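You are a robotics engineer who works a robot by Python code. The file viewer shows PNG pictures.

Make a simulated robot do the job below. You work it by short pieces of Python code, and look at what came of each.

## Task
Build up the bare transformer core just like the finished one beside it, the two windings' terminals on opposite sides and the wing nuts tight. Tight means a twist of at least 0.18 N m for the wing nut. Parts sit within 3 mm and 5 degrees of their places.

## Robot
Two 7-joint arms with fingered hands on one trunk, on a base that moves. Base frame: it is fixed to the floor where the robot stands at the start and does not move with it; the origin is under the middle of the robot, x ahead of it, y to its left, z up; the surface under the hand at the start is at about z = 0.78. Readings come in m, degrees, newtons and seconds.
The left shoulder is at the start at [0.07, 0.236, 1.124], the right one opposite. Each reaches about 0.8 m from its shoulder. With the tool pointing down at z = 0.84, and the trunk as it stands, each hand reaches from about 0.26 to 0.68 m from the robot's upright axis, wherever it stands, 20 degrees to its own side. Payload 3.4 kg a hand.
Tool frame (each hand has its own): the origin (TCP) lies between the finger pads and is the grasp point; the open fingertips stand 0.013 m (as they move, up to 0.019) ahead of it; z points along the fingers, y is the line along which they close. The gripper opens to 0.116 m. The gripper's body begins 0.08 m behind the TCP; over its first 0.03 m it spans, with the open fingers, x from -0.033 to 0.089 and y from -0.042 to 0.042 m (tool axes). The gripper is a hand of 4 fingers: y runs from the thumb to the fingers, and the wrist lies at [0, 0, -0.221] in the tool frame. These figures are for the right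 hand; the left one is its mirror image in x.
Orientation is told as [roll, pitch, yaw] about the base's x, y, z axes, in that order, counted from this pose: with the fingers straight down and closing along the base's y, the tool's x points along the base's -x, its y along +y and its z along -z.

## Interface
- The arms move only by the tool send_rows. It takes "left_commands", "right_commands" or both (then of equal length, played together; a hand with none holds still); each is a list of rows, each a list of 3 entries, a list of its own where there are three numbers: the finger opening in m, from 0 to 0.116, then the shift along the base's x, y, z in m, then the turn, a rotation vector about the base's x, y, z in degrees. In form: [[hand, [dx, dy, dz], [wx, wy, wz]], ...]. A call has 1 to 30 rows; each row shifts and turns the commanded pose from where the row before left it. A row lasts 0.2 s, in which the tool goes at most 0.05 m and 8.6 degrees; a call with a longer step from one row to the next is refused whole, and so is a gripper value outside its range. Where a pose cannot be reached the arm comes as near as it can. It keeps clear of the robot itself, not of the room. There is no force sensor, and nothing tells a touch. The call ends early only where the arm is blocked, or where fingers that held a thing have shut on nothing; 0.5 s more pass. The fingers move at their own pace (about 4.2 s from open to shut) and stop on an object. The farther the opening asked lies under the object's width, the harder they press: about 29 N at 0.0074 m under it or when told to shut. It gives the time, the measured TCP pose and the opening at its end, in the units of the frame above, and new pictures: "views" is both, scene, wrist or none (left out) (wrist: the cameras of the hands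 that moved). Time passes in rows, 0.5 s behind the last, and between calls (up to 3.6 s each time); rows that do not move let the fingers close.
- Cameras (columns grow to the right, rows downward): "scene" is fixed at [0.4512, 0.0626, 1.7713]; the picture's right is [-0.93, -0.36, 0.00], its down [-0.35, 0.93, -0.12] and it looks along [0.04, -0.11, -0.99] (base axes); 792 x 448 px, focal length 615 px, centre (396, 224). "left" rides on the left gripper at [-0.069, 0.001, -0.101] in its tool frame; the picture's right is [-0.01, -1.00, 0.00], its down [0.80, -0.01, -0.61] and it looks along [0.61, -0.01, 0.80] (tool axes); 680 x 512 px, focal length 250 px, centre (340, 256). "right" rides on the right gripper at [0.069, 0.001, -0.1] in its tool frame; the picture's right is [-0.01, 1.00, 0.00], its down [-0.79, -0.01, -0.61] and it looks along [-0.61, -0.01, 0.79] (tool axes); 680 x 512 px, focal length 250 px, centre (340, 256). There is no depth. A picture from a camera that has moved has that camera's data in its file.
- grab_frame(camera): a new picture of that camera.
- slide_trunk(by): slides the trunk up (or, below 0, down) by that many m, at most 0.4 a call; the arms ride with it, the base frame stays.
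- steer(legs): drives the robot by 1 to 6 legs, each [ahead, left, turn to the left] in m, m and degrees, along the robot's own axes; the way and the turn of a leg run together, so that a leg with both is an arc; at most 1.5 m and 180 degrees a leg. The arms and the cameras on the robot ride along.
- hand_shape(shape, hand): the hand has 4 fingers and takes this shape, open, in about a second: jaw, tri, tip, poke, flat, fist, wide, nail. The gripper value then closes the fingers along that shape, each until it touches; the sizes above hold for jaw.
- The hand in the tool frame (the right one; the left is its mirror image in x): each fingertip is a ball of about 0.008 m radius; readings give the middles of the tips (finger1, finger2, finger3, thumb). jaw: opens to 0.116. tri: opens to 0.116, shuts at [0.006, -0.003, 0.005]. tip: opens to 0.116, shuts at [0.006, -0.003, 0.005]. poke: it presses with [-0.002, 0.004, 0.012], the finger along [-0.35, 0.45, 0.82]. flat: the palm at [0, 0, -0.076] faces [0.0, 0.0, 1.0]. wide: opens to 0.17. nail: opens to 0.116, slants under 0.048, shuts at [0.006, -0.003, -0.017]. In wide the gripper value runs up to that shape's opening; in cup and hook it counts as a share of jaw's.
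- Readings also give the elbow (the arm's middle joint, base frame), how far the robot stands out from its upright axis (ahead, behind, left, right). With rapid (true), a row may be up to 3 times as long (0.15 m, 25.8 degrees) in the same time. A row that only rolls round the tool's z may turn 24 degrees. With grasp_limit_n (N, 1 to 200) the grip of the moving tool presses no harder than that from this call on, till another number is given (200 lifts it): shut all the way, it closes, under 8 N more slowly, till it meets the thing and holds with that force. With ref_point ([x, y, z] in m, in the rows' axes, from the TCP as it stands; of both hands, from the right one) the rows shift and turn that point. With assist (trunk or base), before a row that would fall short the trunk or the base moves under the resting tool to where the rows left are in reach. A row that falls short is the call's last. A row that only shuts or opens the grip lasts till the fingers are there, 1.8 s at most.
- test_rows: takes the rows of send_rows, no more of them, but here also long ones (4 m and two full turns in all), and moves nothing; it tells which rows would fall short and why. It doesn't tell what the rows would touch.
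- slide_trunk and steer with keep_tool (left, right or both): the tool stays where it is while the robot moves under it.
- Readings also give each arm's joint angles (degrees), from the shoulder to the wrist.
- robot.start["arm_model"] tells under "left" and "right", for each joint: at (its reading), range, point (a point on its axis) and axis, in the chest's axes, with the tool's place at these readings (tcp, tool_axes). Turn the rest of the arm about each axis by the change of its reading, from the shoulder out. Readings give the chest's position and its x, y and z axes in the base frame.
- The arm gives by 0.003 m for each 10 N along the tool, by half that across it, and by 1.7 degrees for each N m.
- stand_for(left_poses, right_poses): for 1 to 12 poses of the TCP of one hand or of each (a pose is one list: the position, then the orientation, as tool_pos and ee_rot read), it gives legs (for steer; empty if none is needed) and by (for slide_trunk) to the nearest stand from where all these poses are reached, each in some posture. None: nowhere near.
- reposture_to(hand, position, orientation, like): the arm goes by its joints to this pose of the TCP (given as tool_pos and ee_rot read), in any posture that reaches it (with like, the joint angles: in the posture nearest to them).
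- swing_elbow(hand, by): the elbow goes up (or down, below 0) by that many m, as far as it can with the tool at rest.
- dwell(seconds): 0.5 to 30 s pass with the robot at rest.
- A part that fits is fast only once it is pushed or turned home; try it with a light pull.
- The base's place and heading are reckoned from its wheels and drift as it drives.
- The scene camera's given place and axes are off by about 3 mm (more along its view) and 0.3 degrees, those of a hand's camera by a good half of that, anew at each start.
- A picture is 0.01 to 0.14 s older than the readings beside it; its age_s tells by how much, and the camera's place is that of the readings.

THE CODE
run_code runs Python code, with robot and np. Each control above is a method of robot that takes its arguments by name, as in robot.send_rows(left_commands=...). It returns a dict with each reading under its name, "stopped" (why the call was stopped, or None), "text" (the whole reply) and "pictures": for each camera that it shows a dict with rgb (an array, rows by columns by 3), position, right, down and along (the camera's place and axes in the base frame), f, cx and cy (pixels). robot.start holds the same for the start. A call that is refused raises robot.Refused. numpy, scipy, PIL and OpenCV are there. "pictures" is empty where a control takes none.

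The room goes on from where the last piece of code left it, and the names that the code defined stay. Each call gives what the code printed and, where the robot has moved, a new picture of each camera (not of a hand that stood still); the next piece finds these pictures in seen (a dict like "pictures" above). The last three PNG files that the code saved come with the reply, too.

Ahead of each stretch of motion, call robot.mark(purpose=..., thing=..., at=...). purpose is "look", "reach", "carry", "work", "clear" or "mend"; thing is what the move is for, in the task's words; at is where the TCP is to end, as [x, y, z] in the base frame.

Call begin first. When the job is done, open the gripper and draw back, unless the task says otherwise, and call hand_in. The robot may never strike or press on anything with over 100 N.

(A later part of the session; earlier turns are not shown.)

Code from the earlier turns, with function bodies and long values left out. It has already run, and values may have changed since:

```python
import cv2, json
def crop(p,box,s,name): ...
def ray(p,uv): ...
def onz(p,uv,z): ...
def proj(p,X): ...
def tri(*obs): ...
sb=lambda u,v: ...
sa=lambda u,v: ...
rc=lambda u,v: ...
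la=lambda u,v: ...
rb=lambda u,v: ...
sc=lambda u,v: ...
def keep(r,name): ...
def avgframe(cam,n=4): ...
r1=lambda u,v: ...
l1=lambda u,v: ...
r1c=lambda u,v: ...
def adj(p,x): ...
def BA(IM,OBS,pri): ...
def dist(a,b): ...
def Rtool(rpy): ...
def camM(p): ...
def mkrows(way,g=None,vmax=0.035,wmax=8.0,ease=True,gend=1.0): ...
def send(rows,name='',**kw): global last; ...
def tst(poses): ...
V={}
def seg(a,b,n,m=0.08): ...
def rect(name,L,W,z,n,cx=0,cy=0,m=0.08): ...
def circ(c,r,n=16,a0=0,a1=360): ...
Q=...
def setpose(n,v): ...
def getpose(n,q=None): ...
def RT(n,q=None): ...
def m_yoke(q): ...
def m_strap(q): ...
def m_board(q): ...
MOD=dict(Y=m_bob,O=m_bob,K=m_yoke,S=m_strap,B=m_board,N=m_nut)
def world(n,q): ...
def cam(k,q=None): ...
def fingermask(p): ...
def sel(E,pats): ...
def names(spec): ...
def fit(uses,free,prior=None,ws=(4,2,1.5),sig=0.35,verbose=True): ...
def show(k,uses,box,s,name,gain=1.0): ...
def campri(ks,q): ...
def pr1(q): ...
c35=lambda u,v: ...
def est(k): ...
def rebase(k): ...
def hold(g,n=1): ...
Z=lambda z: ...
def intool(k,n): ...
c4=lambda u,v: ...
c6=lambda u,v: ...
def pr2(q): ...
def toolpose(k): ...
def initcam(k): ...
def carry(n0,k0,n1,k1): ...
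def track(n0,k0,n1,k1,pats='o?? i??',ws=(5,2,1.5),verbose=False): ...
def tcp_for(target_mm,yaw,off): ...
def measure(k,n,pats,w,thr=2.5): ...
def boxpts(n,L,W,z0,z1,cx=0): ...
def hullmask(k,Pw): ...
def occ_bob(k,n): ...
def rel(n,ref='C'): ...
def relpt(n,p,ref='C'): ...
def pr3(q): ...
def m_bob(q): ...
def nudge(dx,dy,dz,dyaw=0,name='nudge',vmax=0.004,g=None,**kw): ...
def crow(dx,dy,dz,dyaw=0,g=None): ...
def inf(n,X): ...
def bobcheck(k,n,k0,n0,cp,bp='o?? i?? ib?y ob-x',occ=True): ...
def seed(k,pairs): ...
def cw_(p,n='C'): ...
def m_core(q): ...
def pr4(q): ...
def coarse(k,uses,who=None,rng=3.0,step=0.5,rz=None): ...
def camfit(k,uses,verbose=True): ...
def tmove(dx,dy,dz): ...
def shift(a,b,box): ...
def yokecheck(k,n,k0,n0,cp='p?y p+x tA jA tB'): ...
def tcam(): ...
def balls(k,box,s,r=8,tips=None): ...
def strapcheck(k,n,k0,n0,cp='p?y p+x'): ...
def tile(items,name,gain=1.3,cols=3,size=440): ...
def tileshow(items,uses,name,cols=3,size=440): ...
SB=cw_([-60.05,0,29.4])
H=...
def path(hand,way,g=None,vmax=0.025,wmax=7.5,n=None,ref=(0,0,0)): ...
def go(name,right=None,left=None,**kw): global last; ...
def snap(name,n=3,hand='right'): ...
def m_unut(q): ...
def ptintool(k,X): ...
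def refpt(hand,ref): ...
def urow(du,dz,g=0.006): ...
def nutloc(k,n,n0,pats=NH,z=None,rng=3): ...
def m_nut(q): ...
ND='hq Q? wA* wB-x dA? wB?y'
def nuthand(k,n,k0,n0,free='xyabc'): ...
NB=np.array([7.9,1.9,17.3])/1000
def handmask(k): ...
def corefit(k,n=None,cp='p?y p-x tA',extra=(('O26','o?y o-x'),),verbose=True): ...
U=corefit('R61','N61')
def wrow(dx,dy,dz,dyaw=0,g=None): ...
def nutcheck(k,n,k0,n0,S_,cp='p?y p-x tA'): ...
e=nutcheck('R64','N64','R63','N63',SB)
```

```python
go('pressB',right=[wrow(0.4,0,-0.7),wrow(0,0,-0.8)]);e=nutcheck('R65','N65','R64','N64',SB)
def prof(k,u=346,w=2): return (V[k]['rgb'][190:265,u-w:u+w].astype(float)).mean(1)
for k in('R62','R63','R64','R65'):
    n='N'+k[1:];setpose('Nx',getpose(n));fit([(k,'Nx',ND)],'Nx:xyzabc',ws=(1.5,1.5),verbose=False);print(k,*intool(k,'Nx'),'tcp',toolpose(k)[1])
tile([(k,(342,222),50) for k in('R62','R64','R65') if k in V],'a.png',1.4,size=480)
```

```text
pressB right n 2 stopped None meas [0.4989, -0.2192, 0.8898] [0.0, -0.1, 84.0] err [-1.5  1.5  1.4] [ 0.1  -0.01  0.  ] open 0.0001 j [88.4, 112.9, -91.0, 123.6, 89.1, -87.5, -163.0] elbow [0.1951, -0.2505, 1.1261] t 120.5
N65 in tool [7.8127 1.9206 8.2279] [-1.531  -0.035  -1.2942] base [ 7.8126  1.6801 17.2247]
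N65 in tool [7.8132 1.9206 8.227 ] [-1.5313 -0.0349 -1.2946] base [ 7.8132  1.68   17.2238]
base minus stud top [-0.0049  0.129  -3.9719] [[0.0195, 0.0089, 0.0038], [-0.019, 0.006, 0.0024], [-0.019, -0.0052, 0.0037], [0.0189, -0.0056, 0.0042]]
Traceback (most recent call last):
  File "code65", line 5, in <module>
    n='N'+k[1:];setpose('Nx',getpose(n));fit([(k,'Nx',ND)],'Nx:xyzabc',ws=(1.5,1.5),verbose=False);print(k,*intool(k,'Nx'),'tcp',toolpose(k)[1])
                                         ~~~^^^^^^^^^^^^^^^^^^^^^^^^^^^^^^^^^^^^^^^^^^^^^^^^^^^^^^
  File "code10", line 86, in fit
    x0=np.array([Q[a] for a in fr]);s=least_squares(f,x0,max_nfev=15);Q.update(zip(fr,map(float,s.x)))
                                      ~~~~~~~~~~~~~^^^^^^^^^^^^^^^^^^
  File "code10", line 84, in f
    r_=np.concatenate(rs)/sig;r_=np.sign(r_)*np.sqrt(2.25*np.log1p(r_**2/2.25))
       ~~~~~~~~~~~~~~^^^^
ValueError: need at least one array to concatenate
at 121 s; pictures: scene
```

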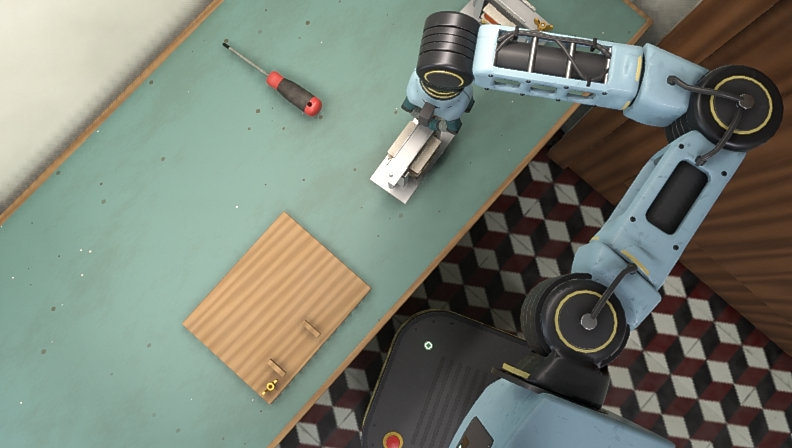

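```python
go('pressB2',right=[wrow(0,0,-1),wrow(0,0,-1)]);e=nutcheck('R66','N66','R65','N65',SB)
tile([(k,(342,222),50) for k in('R62','R65','R66') if k in V],'a.png',1.4,size=480)
```

```text
pressB2 right n 2 stopped None meas [0.4993, -0.2211, 0.8885] [0.0, 0.0, 84.2] err [-1.1 -0.4  2.1] [ 0.  -0.   0.2] open 0.0001 j [88.3, 112.9, -91.2, 123.5, 88.9, -87.1, -163.0] elbow [0.1935, -0.2482, 1.1263] t 121.1
N66 in tool [7.761  1.9182 8.2271] [-0.5528 -0.0349 -1.2148] base [ 7.7574  1.8313 17.2266]
N66 in tool [7.7609 1.9182 8.2272] [-0.5528 -0.035  -1.2148] base [ 7.7573  1.8313 17.2268]
base minus stud top [ 0.3189  0.1622 -5.8169] [[0.0195, 0.0089, 0.0038], [-0.019, 0.006, 0.0024], [-0.019, -0.0052, 0.0037], [0.0189, -0.0056, 0.0042]]
at 121 s; pictures: scene, a.png
```

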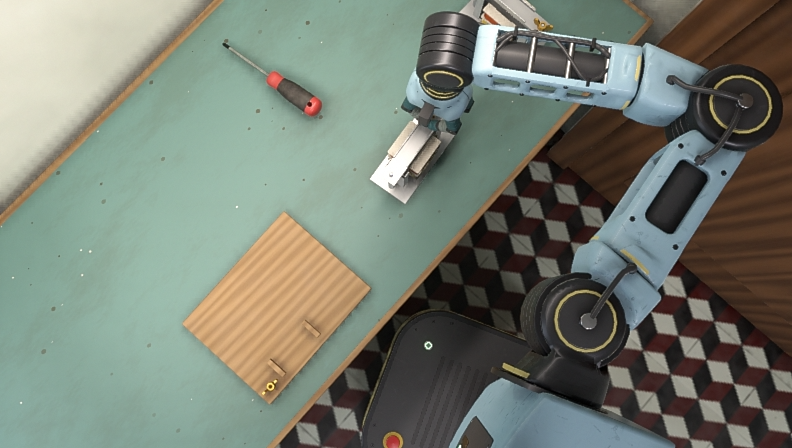

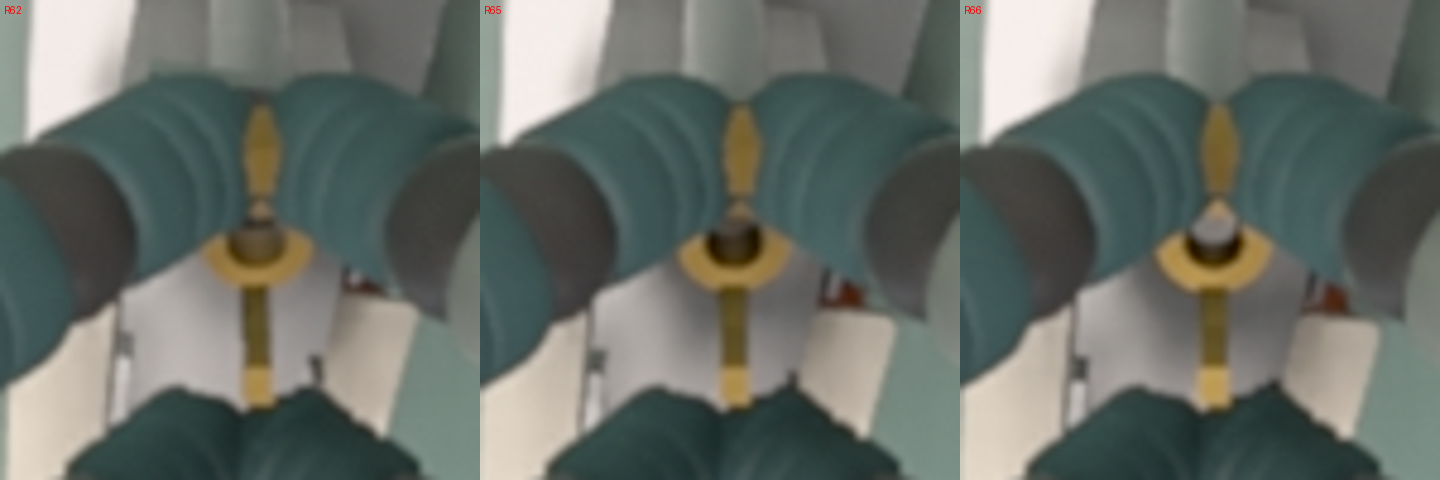

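```python
robot.mark(purpose='reach',thing='wing nut',at=[0.498,-0.228,0.887])
go('openB',right=hold(0.013,1))
o=ptintool('R66',SB);v=H['right']['R']@np.array([o[0],o[1],0])
go('axisB',right=[wrow(v[0]/2,v[1]/2,-0.7),wrow(v[0]/2,v[1]/2,-0.8)]);snap('R67',4)
def studfit(k,n,S_,yaw,z0,pats='R? hq wA* wB?y wB-x dA?',cp='p?y p-x tA',free='zc'):
    """the nut on its stud: only its height and turn are free"""
    setpose(n,[S_[0],S_[1],z0,0,0,yaw]);U=corefit(k,n,cp,verbose=False)
    fit([(k,n,pats)],n+':'+free,ws=(3,2,1.5),verbose=False);print(n,'hub top above stud top %.2f'%(Q[n+'.z']-S_[2]),getpose(n)[3:],'stud in tool',ptintool(k,S_),'nut in tool',*intool(k,n));return U+[(k,n,pats)]
U=studfit('R67','N67',SB,83,SB[2]+3,free='zabc');show('R67',U+[('R67','C','tB')],(280,130,410,290),7,'a.png',1.2)
```

```text
openB right n 1 stopped None meas [0.4996, -0.2201, 0.8888] [0.0, -0.1, 84.1] err [-0.8  0.6  2.4] [ 0.1  -0.01  0.1 ] open 0.0142 j [88.2, 112.9, -91.3, 123.6, 88.9, -87.1, -163.0] elbow [0.1935, -0.2482, 1.1263] t 122.6
axisB right n 2 stopped None meas [0.4981, -0.2271, 0.886] [0.0, -0.1, 84.2] err [0.6 1.2 1.1] [ 0.1  -0.01  0.2 ] open 0.0142 j [88.0, 113.5, -91.4, 122.5, 89.0, -86.7, -164.7] elbow [0.1906, -0.2495, 1.1245] t 123.5
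N67 hub top above stud top 3.59 [ 2.9313  0.2513 82.9494] stud in tool [ 1.0476 -0.1192  9.7739] nut in tool [ 1.036  -0.1177  6.1828] [ 2.9034  0.4347 -1.399 ]
at 124 s; pictures: scene, right, a.png
```

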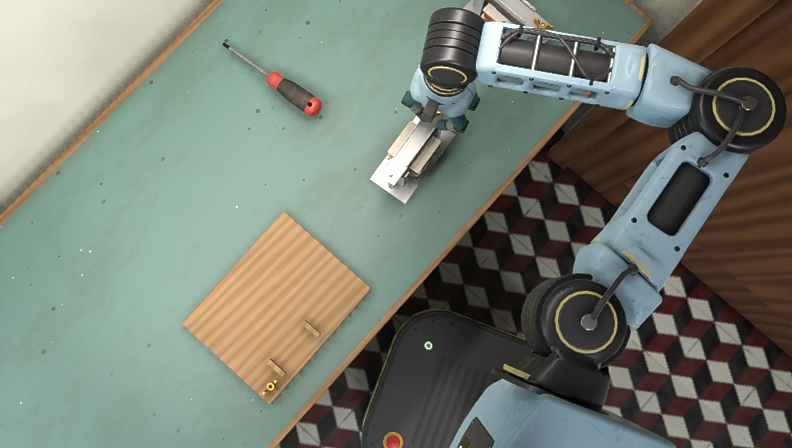

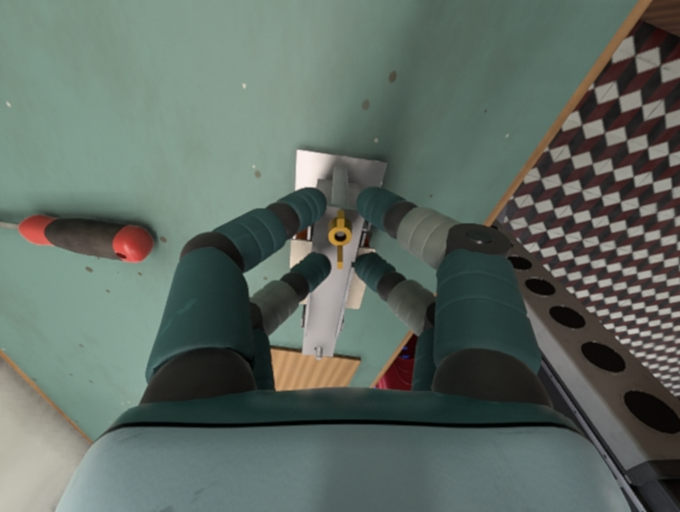

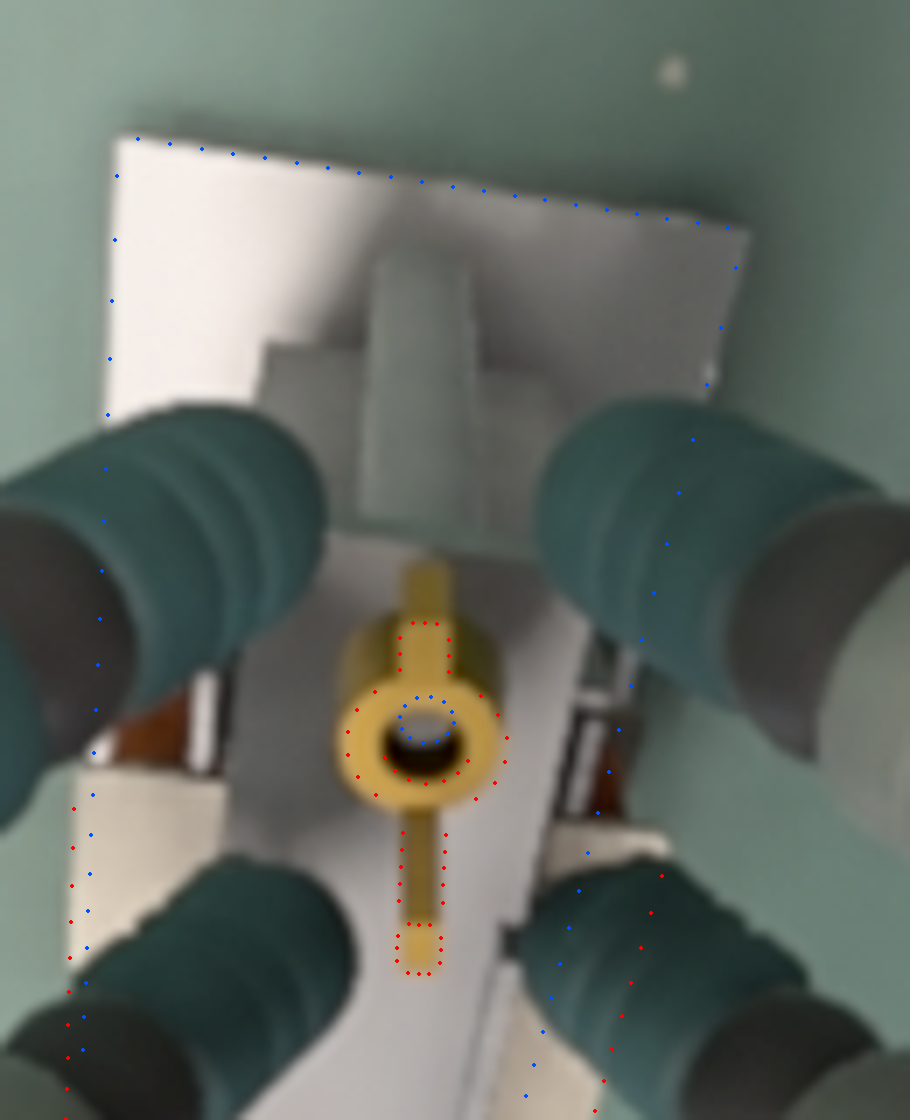

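```python
def trow(dx,dy,dz,dyaw=0,g=None):
    v=H['right']['R']@np.array([dx,dy,dz],float);return wrow(*v,dyaw,g)
def roll(total,step=20,g=None,dz=0):
    n=int(np.ceil(abs(total)/step))+ (1 if abs(total)>2*step else 0);w=np.ones(n)
    if n>3: w[0]=w[-1]=.5
    return [wrow(0,0,dz*x,total*x,g) for x in w/w.sum()]
robot.mark(purpose='work',thing='wing nut',at=[0.498,-0.228,0.885])
go('takeB',right=[trow(0.9,-0.3,0,-1.2)]+hold(0.0,2));snap('R68');print(last['right_fingertips'])
NE='hq Q? wA?y wA-x dA?'
U=studfit('R68','N68',SB,83,SB[2]+3.5,NE)
go('turnB1',right=[wrow(0,0,-1.2,-4)]+roll(-176));snap('R69');print(last['right_fingertips'])
tile([(k,(342,235),60) for k in('R67','R68','R69')],'a.png',1.3,size=480)
```

```text
takeB right n 3 stopped None meas [0.4977, -0.2285, 0.8849] [0.0, -0.3, 82.7] err [ 0.   0.8 -0. ] [ 0.3  -0.04 -0.1 ] open 0.0 j [87.9, 113.5, -91.4, 122.3, 89.1, -86.5, -163.6] elbow [0.1906, -0.2495, 1.1245] t 125.2
[[0.0191, 0.0038, 0.0041], [-0.0189, 0.0065, 0.0039], [-0.0185, -0.0059, 0.0035], [0.0185, -0.0046, 0.0044]]
N68 hub top above stud top 4.24 [ 0.      0.     83.1703] stud in tool [-0.2438  0.175   7.8515] nut in tool [-0.2613  0.174   3.6136] [0.0142 0.2372 0.2549]
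turnB1 right n 11 stopped None meas [0.4977, -0.2294, 0.8842] [0.2, 0.1, -97.4] err [ 0.  -0.1  0.5] [ 0.07 -0.21 -0.2 ] open 0.0 j [88.3, 113.4, -91.6, 122.3, 88.9, -86.9, 16.6] elbow [0.1927, -0.2482, 1.1235] t 128.1
[[0.0191, 0.0038, 0.0041], [-0.0189, 0.0065, 0.0039], [-0.0188, -0.0038, 0.0025], [0.0181, -0.0061, 0.0029]]
at 128 s; pictures: scene, right, a.png
```

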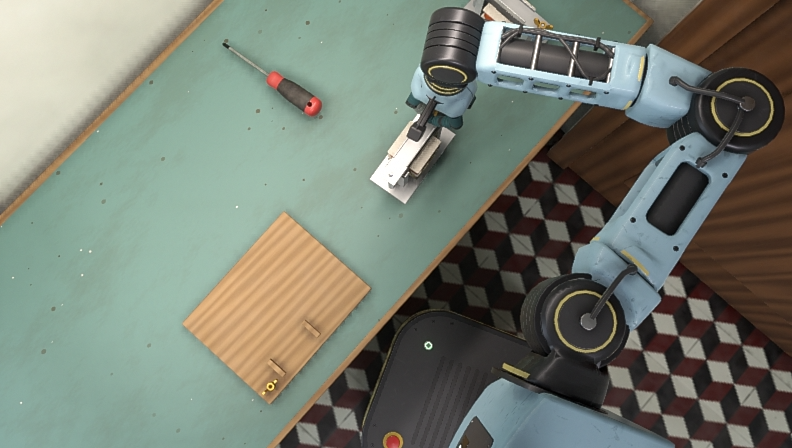

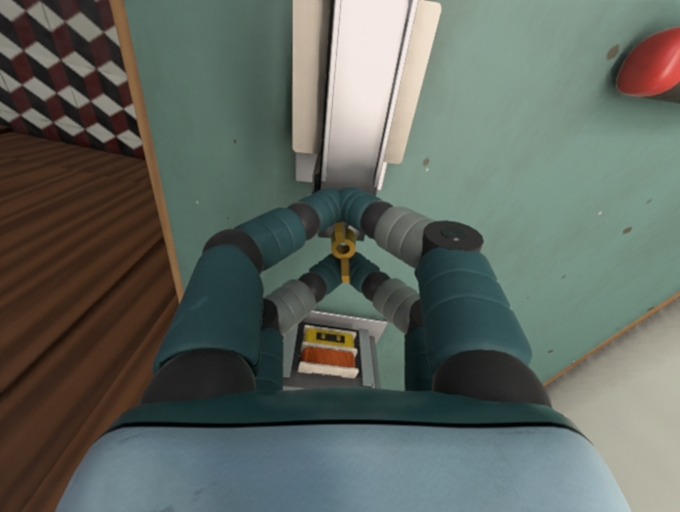

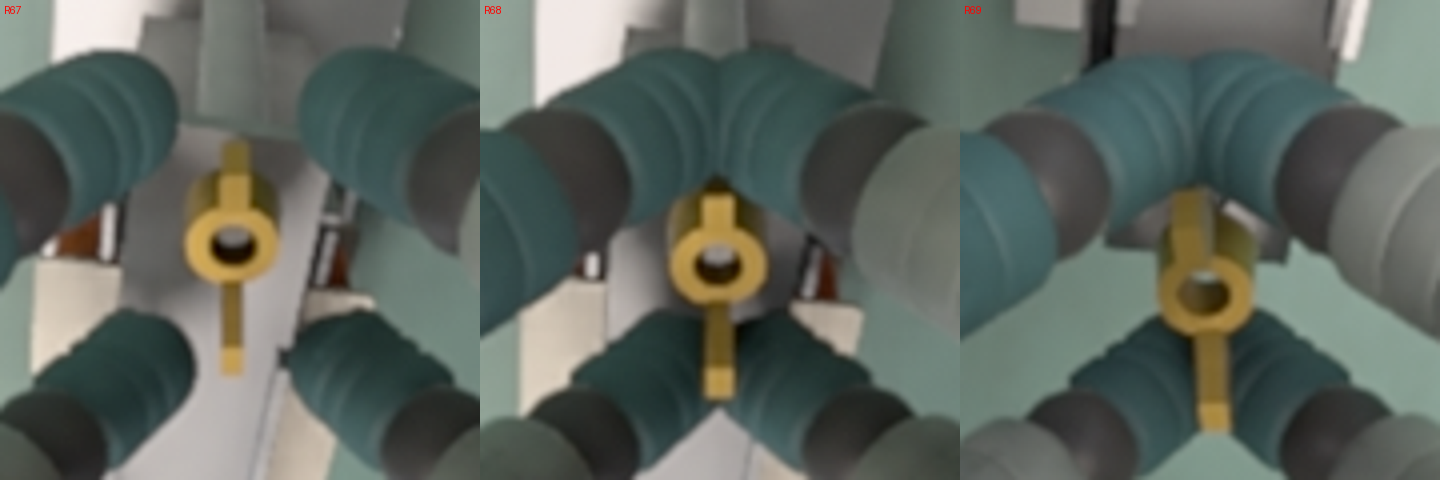

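```python
def m_strap(q):
    a,b=q['sL']/2,q['sW']/2;E={}
    for s,sn in((1,'+'),(-1,'-')):
        E['e'+sn]=seg([s*a,-b,0],[s*a,b,0],7,.12);E['h'+sn]=circ([s*q['sD']/2,0,0],q['sr'],12)
        E['l'+sn]=seg([-35.5,s*b,5.3],[35.5,s*b,5.3],12)
        for t,tn in((1,'+'),(-1,'-')): E['s'+sn+tn]=seg([s*a,t*b,0],[s*42,t*b,0],7)
    return E
MOD['S']=m_strap
k='R69';V[k]['occ']=handmask(k);V[k]['held']=('N69',);U=[(k,'O26','o?y o+x o-x'),(k,'C','p?y')];camfit(k,U)
print('stud in tool',ptintool(k,SB))
Rt,t=toolpose(k);setpose('N69',np.r_[t+Rt@[-2.5,1,1.5],0,8,-92]);NF='R? hq wA* dA? wB-x wB?y kB vB?'
coarse(k,[(k,'N69',NF)],'N69',rng=2,step=.25,rz=0);fit([(k,'N69',NF)],'N69:xyzabc',ws=(3,2,1.5));print(intool(k,'N69'),'top-stud',getpose('N69')[:3]-SB,'base-stud',cw_([0,0,-9],'N69')-SB)
show(k,U+[(k,'N69',NF+' B?'),(k,'C','tB')],(290,190,390,300),9,'a.png',1.3);show(k,U,(250,0,470,300),4,'b.png')
```

```text
R69 O26 n 34 mad 0.07 
R69 C n 10 mad 0.13 
   R69.x=-0.92(0.20) R69.y=0.79(0.28) R69.z=0.11(0.15) R69.a=0.05(0.11) R69.b=-0.04(0.08) R69.c=0.11(0.07)
stud in tool [ 1.9326 -0.1074  7.8706]
R69 N69 n 59 mad 0.08 kB:-1.1
   N69.x=498.77(0.07) N69.y=-230.22(0.47) N69.z=887.78(0.59) N69.a=2.32(0.45) N69.b=0.19(0.52) N69.c=-90.49(0.17)
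(array([ 0.1593,  0.9079, -3.2882]), array([2.3916, 0.2604, 6.6277])) top-stud [ 0.8021 -1.8719 11.1601] base-stud [ 1.1664 -1.8452  2.1676]
at 128 s; pictures: a.png, b.png
```

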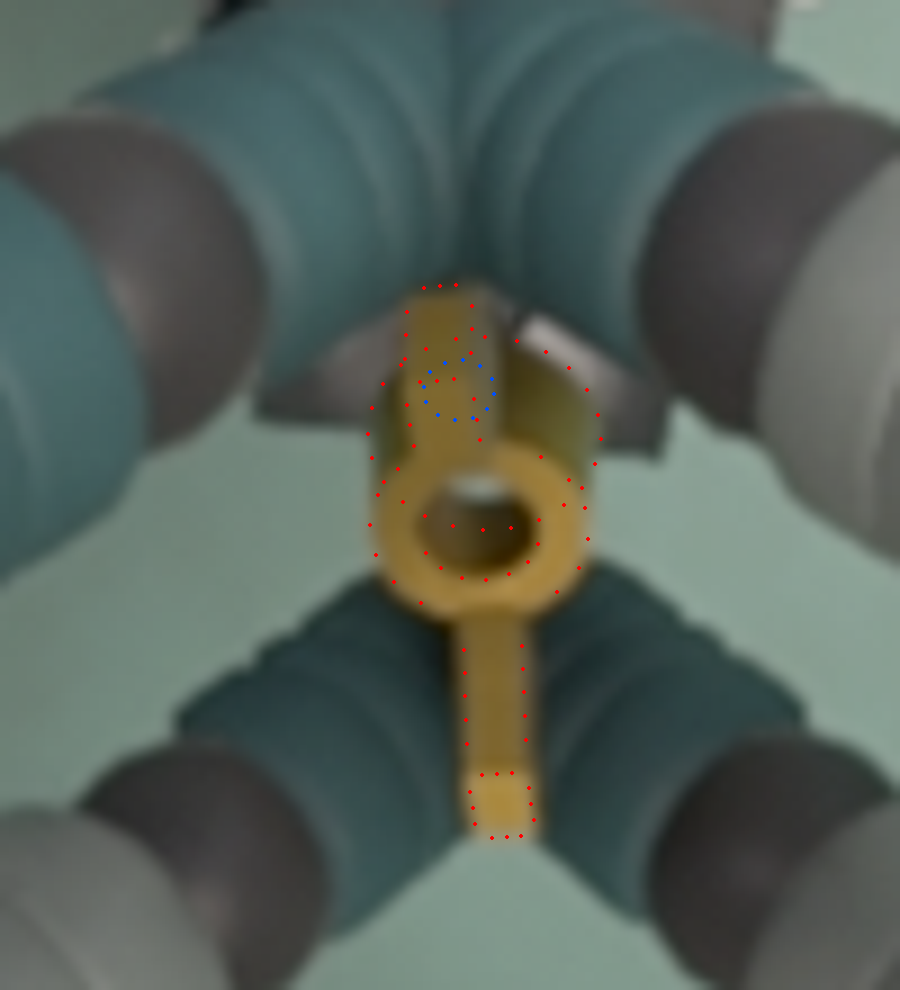

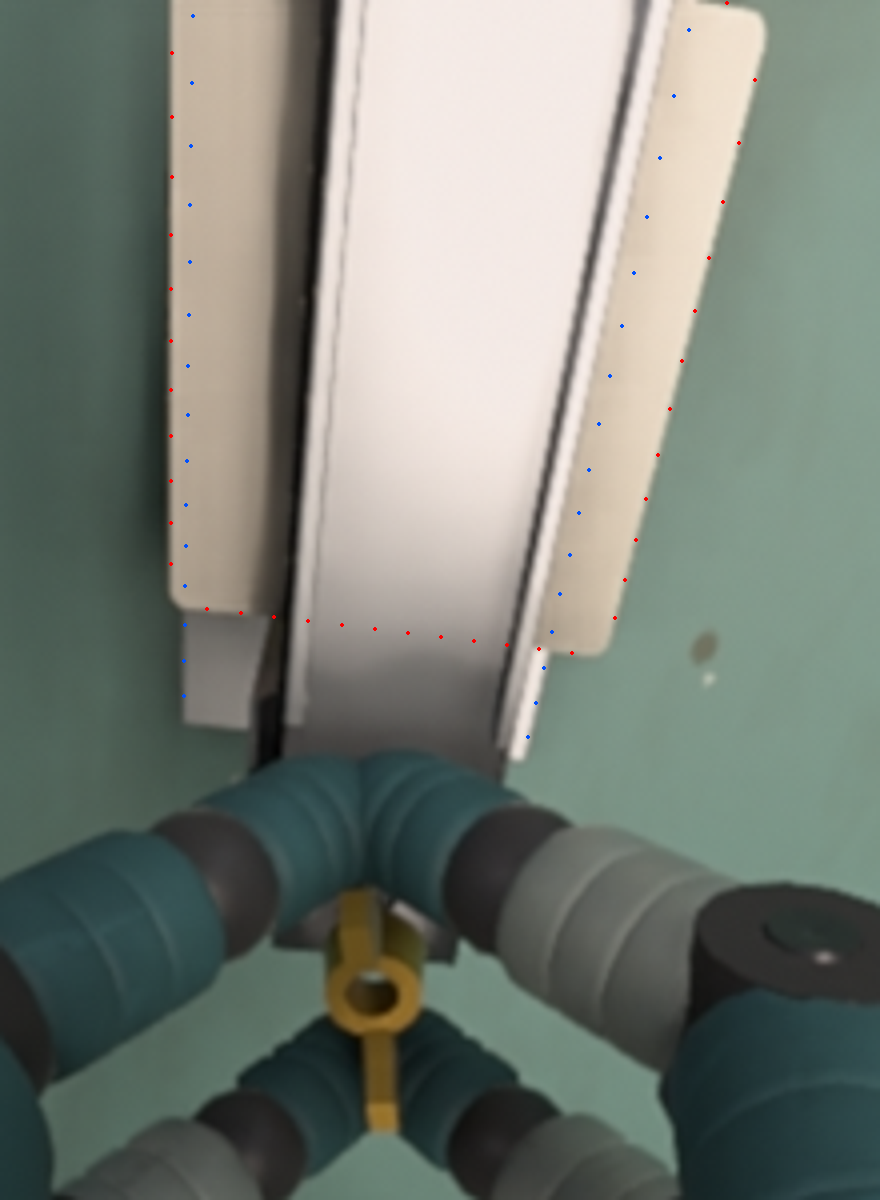

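```python
robot.mark(purpose='mend',thing='wing nut',at=[0.497,-0.228,0.881])
def cradle(k,n,k0,n0):
    snap(k);V[k]['occ']=handmask(k);V[k]['held']=(n,);U=[(k,'O26','o?y o+x o-x'),(k,'C','p?y')];camfit(k,U,False);carry(n0,k0,n,k)
    fit([(k,n,NF)],n+':xyzabc',ws=(3,2,1.5),verbose=False);e=cw_([0,0,-9],n)-SB;print('nut in tool',*intool(k,n),'stud in tool',ptintool(k,SB),'base-stud',e,last['right_fingertips']);return e
NF='R? hq wA* dA? wB-x wB?y vB?'
go('recentre',right=[wrow(-1.1,1.6,-0.5),wrow(0,0,-0.7)]);e=cradle('R70','N70','R69','N69')
if np.hypot(e[0],e[1])<1.4:
    go('relower',right=[wrow(-0.7*e[0],-0.6*e[1],-0.6),wrow(0,0,-max(0.5,e[2]+0.7))]);e=cradle('R71','N71','R70','N70')
tile([(k,(342,235),60) for k in('R69','R70','R71') if k in V],'a.png',1.3,size=480)
```

```text
recentre right n 2 stopped None meas [0.4967, -0.228, 0.8848] [0.2, 0.1, -97.3] err [ 0.1 -0.3  2.3] [ 0.07 -0.21 -0.1 ] open 0.0 j [88.2, 113.7, -91.6, 122.7, 88.8, -86.8, 16.8] elbow [0.1924, -0.2479, 1.122] t 128.8
nut in tool [ 0.8639  1.0579 -2.5743] [ 3.9793 -0.3203  9.6596] stud in tool [0.8064 1.2484 7.642 ] base-stud [0.4338 0.0629 1.2416] [[0.0191, 0.0048, 0.0044], [-0.0189, 0.0076, 0.0053], [-0.0183, -0.0051, 0.0041], [0.0181, -0.0061, 0.0029]]
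relower right n 2 stopped None meas [0.4965, -0.2283, 0.8813] [0.2, 0.1, -97.3] err [ 0.2 -0.6  1.3] [ 0.07 -0.21 -0.1 ] open 0.0 j [88.1, 113.7, -91.8, 122.8, 88.7, -86.5, 16.7] elbow [0.1924, -0.2479, 1.122] t 129.4
nut in tool [ 0.7262  1.0556 -2.3859] [ 3.968  -0.5358  9.6737] stud in tool [0.2348 1.6729 6.5278] base-stud [ 0.0746  0.5077 -0.0655] [[0.0191, 0.0048, 0.0044], [-0.0189, 0.0076, 0.0053], [-0.0183, -0.0051, 0.0041], [0.0181, -0.0061, 0.0029]]
at 129 s; pictures: scene, a.png
```

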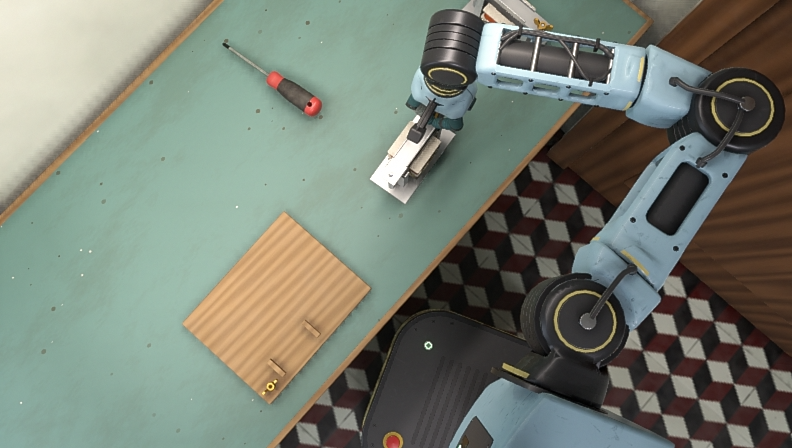

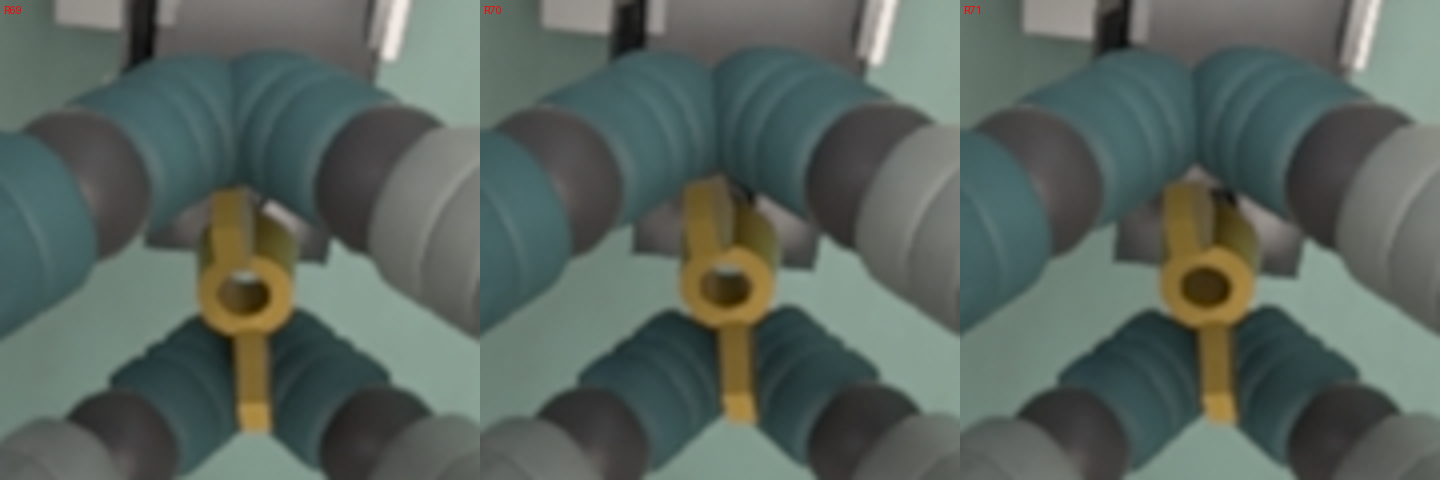

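```python
go('relower2',right=[wrow(0,-0.2,-1.3)]);e=cradle('R72','N72','R71','N71')
if np.hypot(e[0],e[1])<1.2:
    go('easeB',right=hold(0.013,1));snap('R73',4)
tile([(k,(342,235),60) for k in('R71','R72','R73') if k in V],'a.png',1.3,size=480)
```

```text
relower2 right n 1 stopped None meas [0.4966, -0.2283, 0.8811] [0.3, 0.2, -97.4] err [ 0.3 -0.4  2.4] [ 0.16 -0.32 -0.2 ] open 0.0 j [88.1, 113.8, -91.8, 122.7, 88.8, -86.3, 16.7] elbow [0.1924, -0.2479, 1.122] t 130.1
nut in tool [ 0.3138  1.1199 -2.1248] [ 4.4684 -1.0658  7.5332] stud in tool [0.0774 1.4847 6.0743] base-stud [ 0.3766  0.117  -0.7688] [[0.0191, 0.0048, 0.0044], [-0.0196, 0.0072, 0.0043], [-0.0193, -0.0039, 0.0026], [0.0181, -0.0061, 0.0029]]
easeB right n 1 stopped None meas [0.4963, -0.2272, 0.8813] [-0.1, -0.1, -97.2] err [0.  0.7 2.6] [-0.09  0.11 -0.  ] open 0.0121 j [87.9, 113.6, -92.0, 122.6, 88.7, -86.3, 16.5] elbow [0.1924, -0.2479, 1.122] t 131.6
at 132 s; pictures: scene, right, a.png
```

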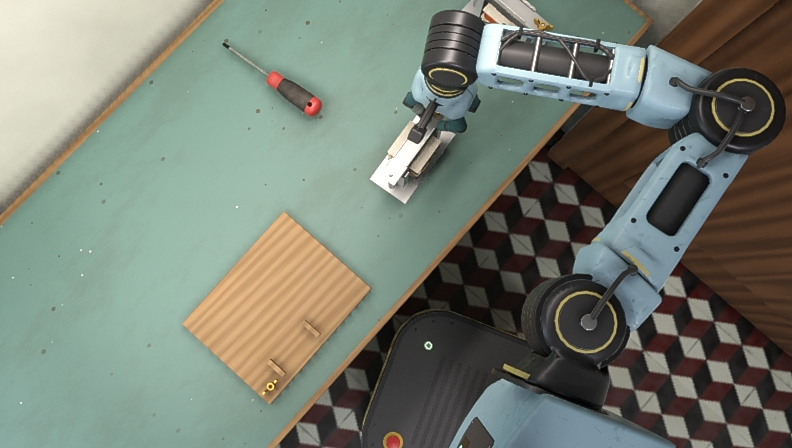

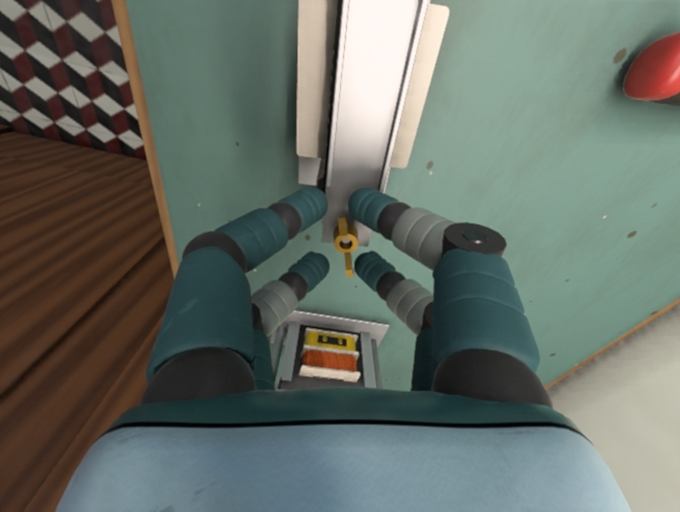

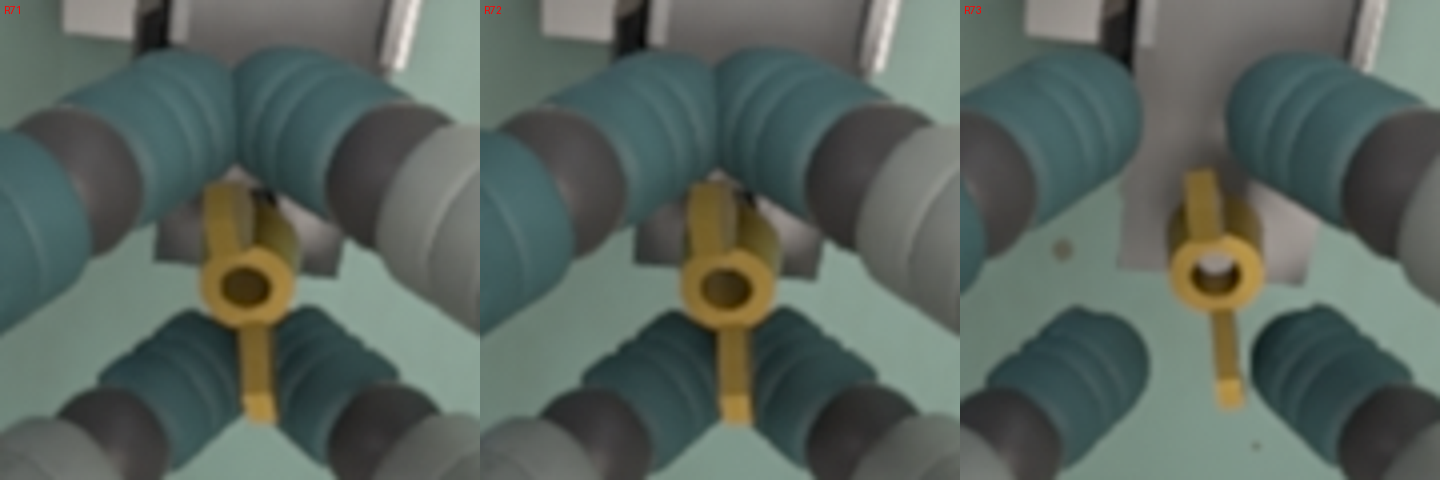

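```python
EX=(('O26','o?y o+x o-x'),)
def studfit(k,n,S_,yaw,z0,pats='R? hq wA* wB?y wB-x dA?',cp='p?y',free='zc'):
    setpose(n,[S_[0],S_[1],z0,0,0,yaw]);m=handmask(k)|hullmask(k,boxpts(n,34,15,8,-9));V[k]['occ']=m;V[k]['held']=(n,)
    U=[(k,'C',cp)]+[(k,a,b) for a,b in EX];camfit(k,U,False)
    fit([(k,n,pats)],n+':'+free,ws=(3,2,1.5),verbose=False);print(n,'hub top above stud top %.2f'%(Q[n+'.z']-S_[2]),getpose(n)[3:],'stud in tool',ptintool(k,S_),'nut in tool',*intool(k,n));return U+[(k,n,pats)]
studfit('R73','N73',SB,-90,SB[2]+3.5);o=ptintool('R73',SB);dy=intool('R73','N73')[1][2]
robot.mark(purpose='work',thing='wing nut',at=[0.498,-0.228,0.890])
go('upB',right=[trow(0,0,-4),trow(o[0]-0.2,o[1],o[2]-13.4-0.6+4,dy)]);snap('R74');studfit('R74','N74',SB,Q['N73.c'],SB[2]+3.5);o=ptintool('R74',SB)
rows=hold(0.0,2)
if np.hypot(o[0]-.2,o[1])>0.7 or abs(o[2]-13.4)>1: rows=[trow(o[0]-0.2,o[1],o[2]-13.4)]+rows
go('takeB2',right=rows);snap('R75');print(last['right_fingertips']);studfit('R75','N75',SB,Q['N73.c'],SB[2]+3.5,NE)
tile([(k,(342,230),60) for k in('R73','R74','R75') if k in V],'a.png',1.3,size=480)
```

```text
N73 hub top above stud top 4.18 [  0.       0.     -90.4537] stud in tool [0.3458 2.4461 4.8296] nut in tool [0.3317 2.4916 0.6522] [-0.5983  0.2628  6.5031]
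upB right n 2 stopped None meas [0.5002, -0.2284, 0.8891] [0.1, 0.1, -90.7] err [ 1.5 -0.3  1.3] [ 0.1 -0.1 -0. ] open 0.0134 j [88.0, 113.2, -90.4, 122.4, 89.4, -87.5, 10.3] elbow [0.1942, -0.2498, 1.1245] t 132.7
N74 hub top above stud top 4.18 [  0.       0.     -87.1903] stud in tool [ 0.3403 -2.5339 12.0362] nut in tool [ 0.3331 -2.5436  7.8539] [0.1388 0.0915 3.4495]
takeB2 right n 3 stopped None meas [0.4967, -0.2285, 0.8905] [0.0, 0.1, -90.7] err [ 0.5 -0.6  1.3] [ 0.1 -0.  -0. ] open 0.0008 j [87.9, 114.0, -90.2, 122.9, 89.5, -87.6, 10.0] elbow [0.1893, -0.2481, 1.1231] t 134.9
[[0.0192, 0.0085, 0.0029], [-0.0189, 0.0071, 0.0041], [-0.0194, -0.0048, 0.002], [0.0185, -0.0043, 0.003]]
N75 hub top above stud top 4.40 [  0.       0.     -93.6739] stud in tool [ 0.8959  1.6167 13.4757] nut in tool [0.8838 1.6235 9.0734] [-0.0978  0.1519 -3.3222]
at 135 s; pictures: scene, right, a.png
```

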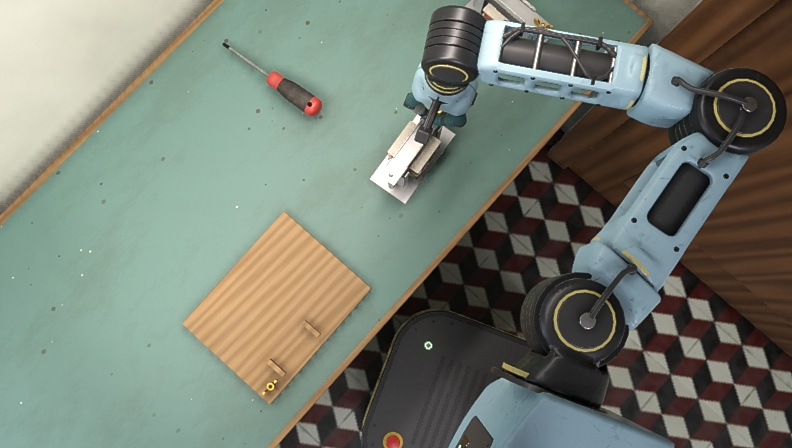

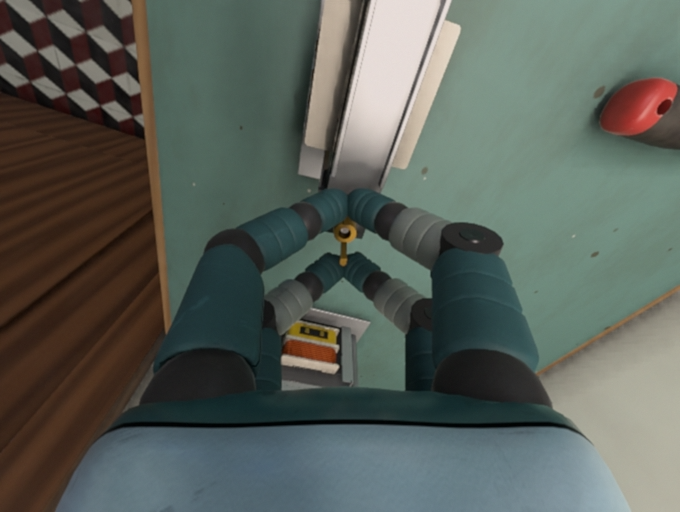

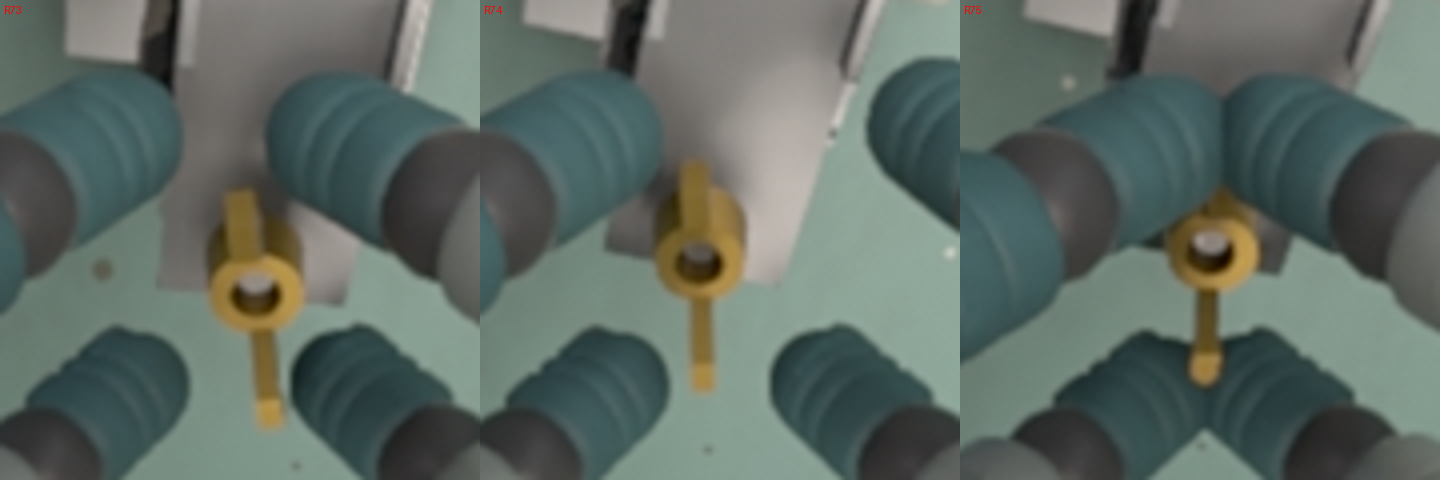

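```python
go('turnB2',right=[trow(0.4,1.0,0.5,-5)]+roll(-150));snap('R76');print(last['right_fingertips'])
def yawnow(): return np.degrees(np.arctan2(-H['right']['R'][1,0],-H['right']['R'][0,0]))
U=studfit('R76','N76',SB,yawnow(),SB[2]+3.3,NE,cp='p?y p-x tA')
tile([(k,(342,230),45) for k in('R67','R75','R76') if k in V],'a.png',1.3,size=480);show('R76',U,(200,100,480,380),3.5,'b.png')
```

```text
turnB2 right n 10 stopped None meas [0.4983, -0.2264, 0.8895] [0.2, -0.1, 114.4] err [1.1 1.1 0.8] [0.01 0.22 0.1 ] open 0.0001 j [90.2, 113.6, -92.2, 122.9, 88.9, -88.4, 165.5] elbow [0.1921, -0.252, 1.124] t 137.5
[[0.0192, 0.0085, 0.0029], [-0.0191, 0.0045, 0.0025], [-0.0194, -0.0048, 0.002], [0.0188, -0.0057, 0.0039]]
N76 hub top above stud top 3.51 [  0.       0.     105.5541] stud in tool [ 1.6019  1.5607 13.7786] nut in tool [ 1.5986  1.5727 10.266 ] [-0.2003  0.0231 -8.8401]
at 138 s; pictures: scene, right, a.png, b.png
```

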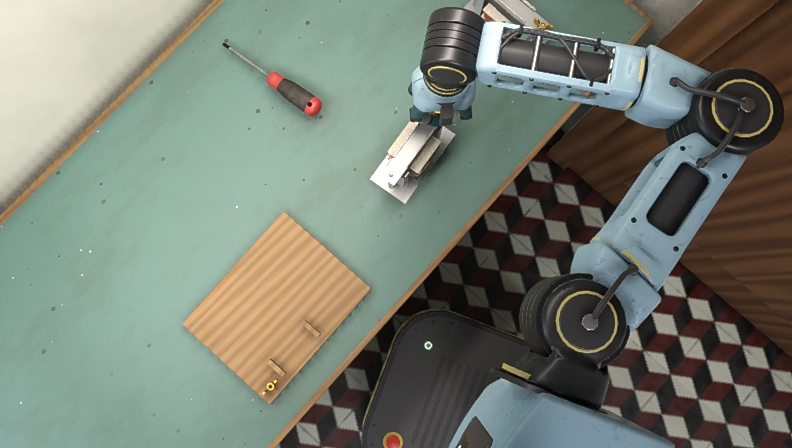

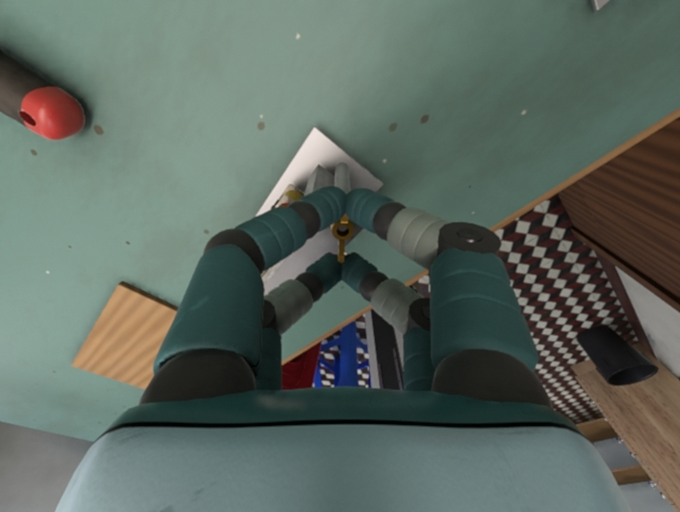

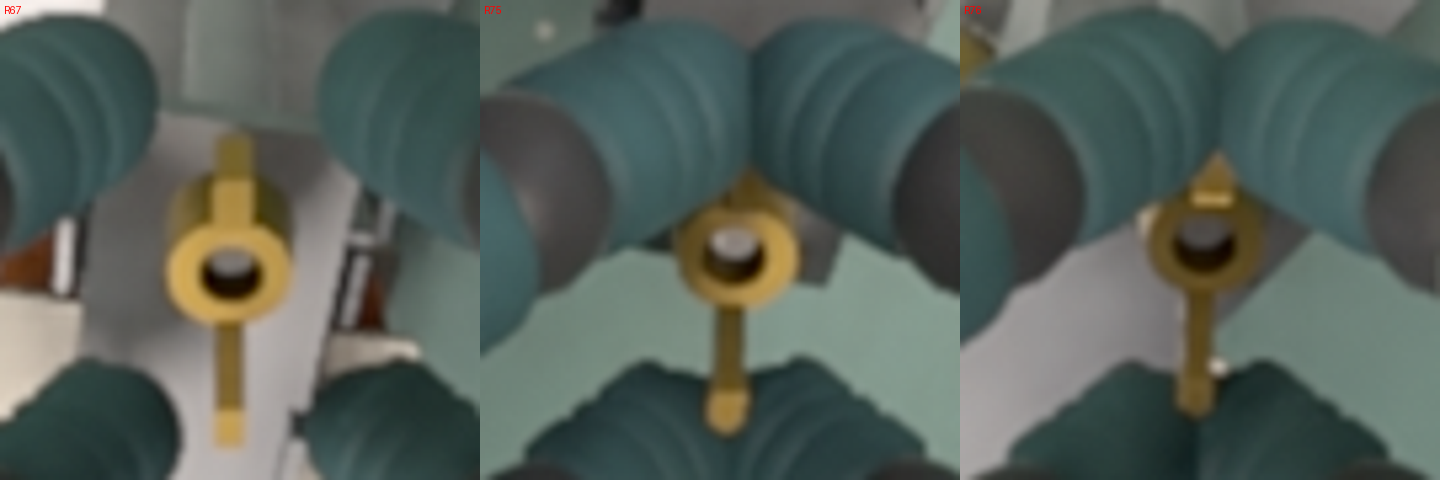

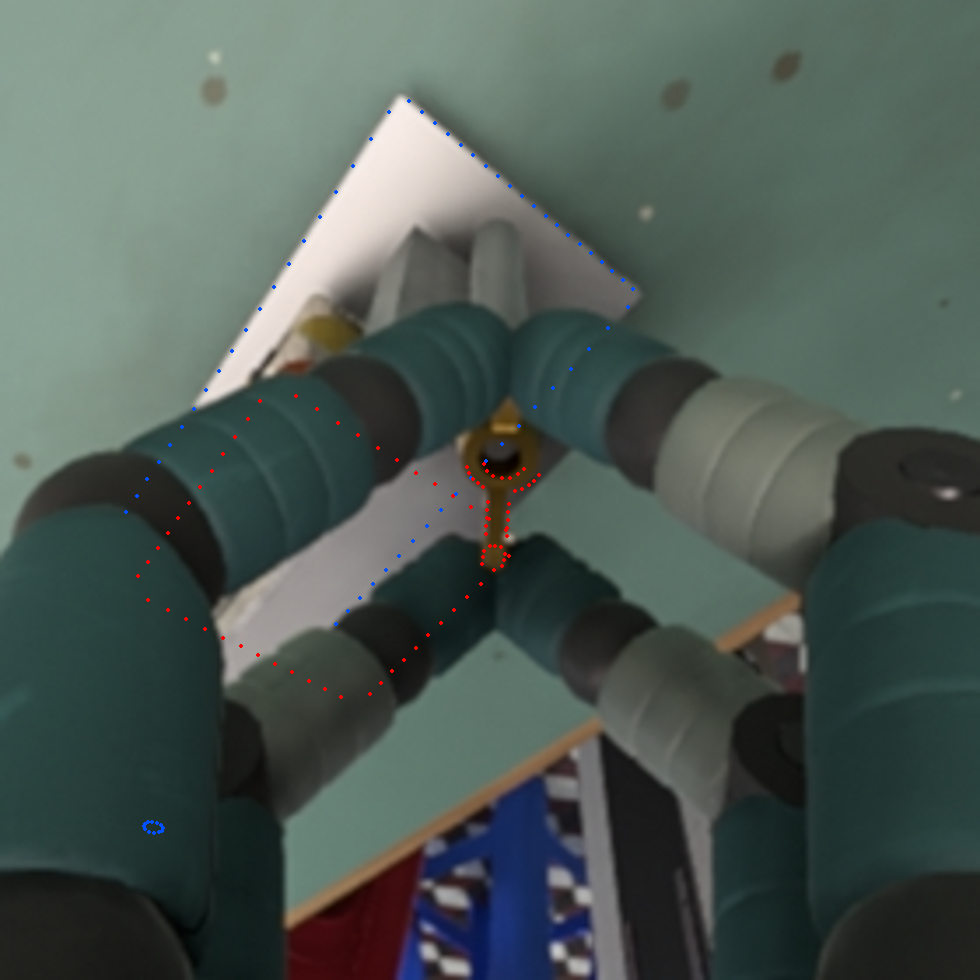

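```python
go('backB1',right=hold(0.021,1)+roll(333,step=23,g=0.021));snap('R77',4)
U=studfit('R77','N77',SB,105.5,SB[2]+3.2,cp='p?y p-x tA')
def m_top(q): return {'t':circ([0,0,0],q['tr'],9,-80,80),'all':circ([0,0,0],q['tr'],12)}
MOD['T']=m_top
def local(k,n,S_,pats='R? hq wA* wB?y wB-x dA?'):
    """height of the hub over the stud's tip from the picture alone"""
    V[k]['held']=(n,'Nl','Tl');setpose('Nl',getpose(n));fit([(k,'Nl',pats)],'Nl:xyc',ws=(1.5,1.5),verbose=False)
    Rt,_=toolpose(k);y=np.degrees(np.arctan2(-Rt[1,0],-Rt[0,0]));setpose('Tl',np.r_[getpose('Nl')[:2],S_[2],0,0,y]);fit([(k,'Tl','t')],'Tl:z',ws=(2.5,1.5,1.5),verbose=False)
    h=Q['Nl.z']-Q['Tl.z'];print(k,'local height %.2f'%h,'nut in tool',intool(k,'Nl')[0]);return h
for k in('R67','R73','R74','R77'): local(k,'N'+k[1:],SB)
tile([(k,proj(cam(k),SB),35) for k in('R67','R74','R77') if k in V],'a.png',1.3,size=480)
```

```text
backB1 right n 17 stopped None meas [0.4975, -0.2258, 0.8903] [0.0, -0.2, 87.3] err [0.3 1.7 1.6] [ 0.2  -0.01 -0.  ] open 0.0219 j [89.9, 113.7, -91.9, 123.0, 89.0, -88.2, -167.6] elbow [0.193, -0.2468, 1.1232] t 142.3
N77 hub top above stud top 3.87 [  0.       0.     106.7117] stud in tool [ 2.6234 -0.6392 15.0999] nut in tool [ 2.61   -0.6264 11.2269] [-0.1126  0.2499 19.2448]
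R67 local height 3.79 nut in tool [ 1.0152 -0.2764  6.1828]
R73 local height 3.89 nut in tool [0.3201 2.3261 0.6504]
R74 local height 4.06 nut in tool [ 0.2929 -2.1138  7.853 ]
R77 local height 3.71 nut in tool [ 2.5291 -1.1668 11.2254]
at 142 s; pictures: scene, right, a.png
```

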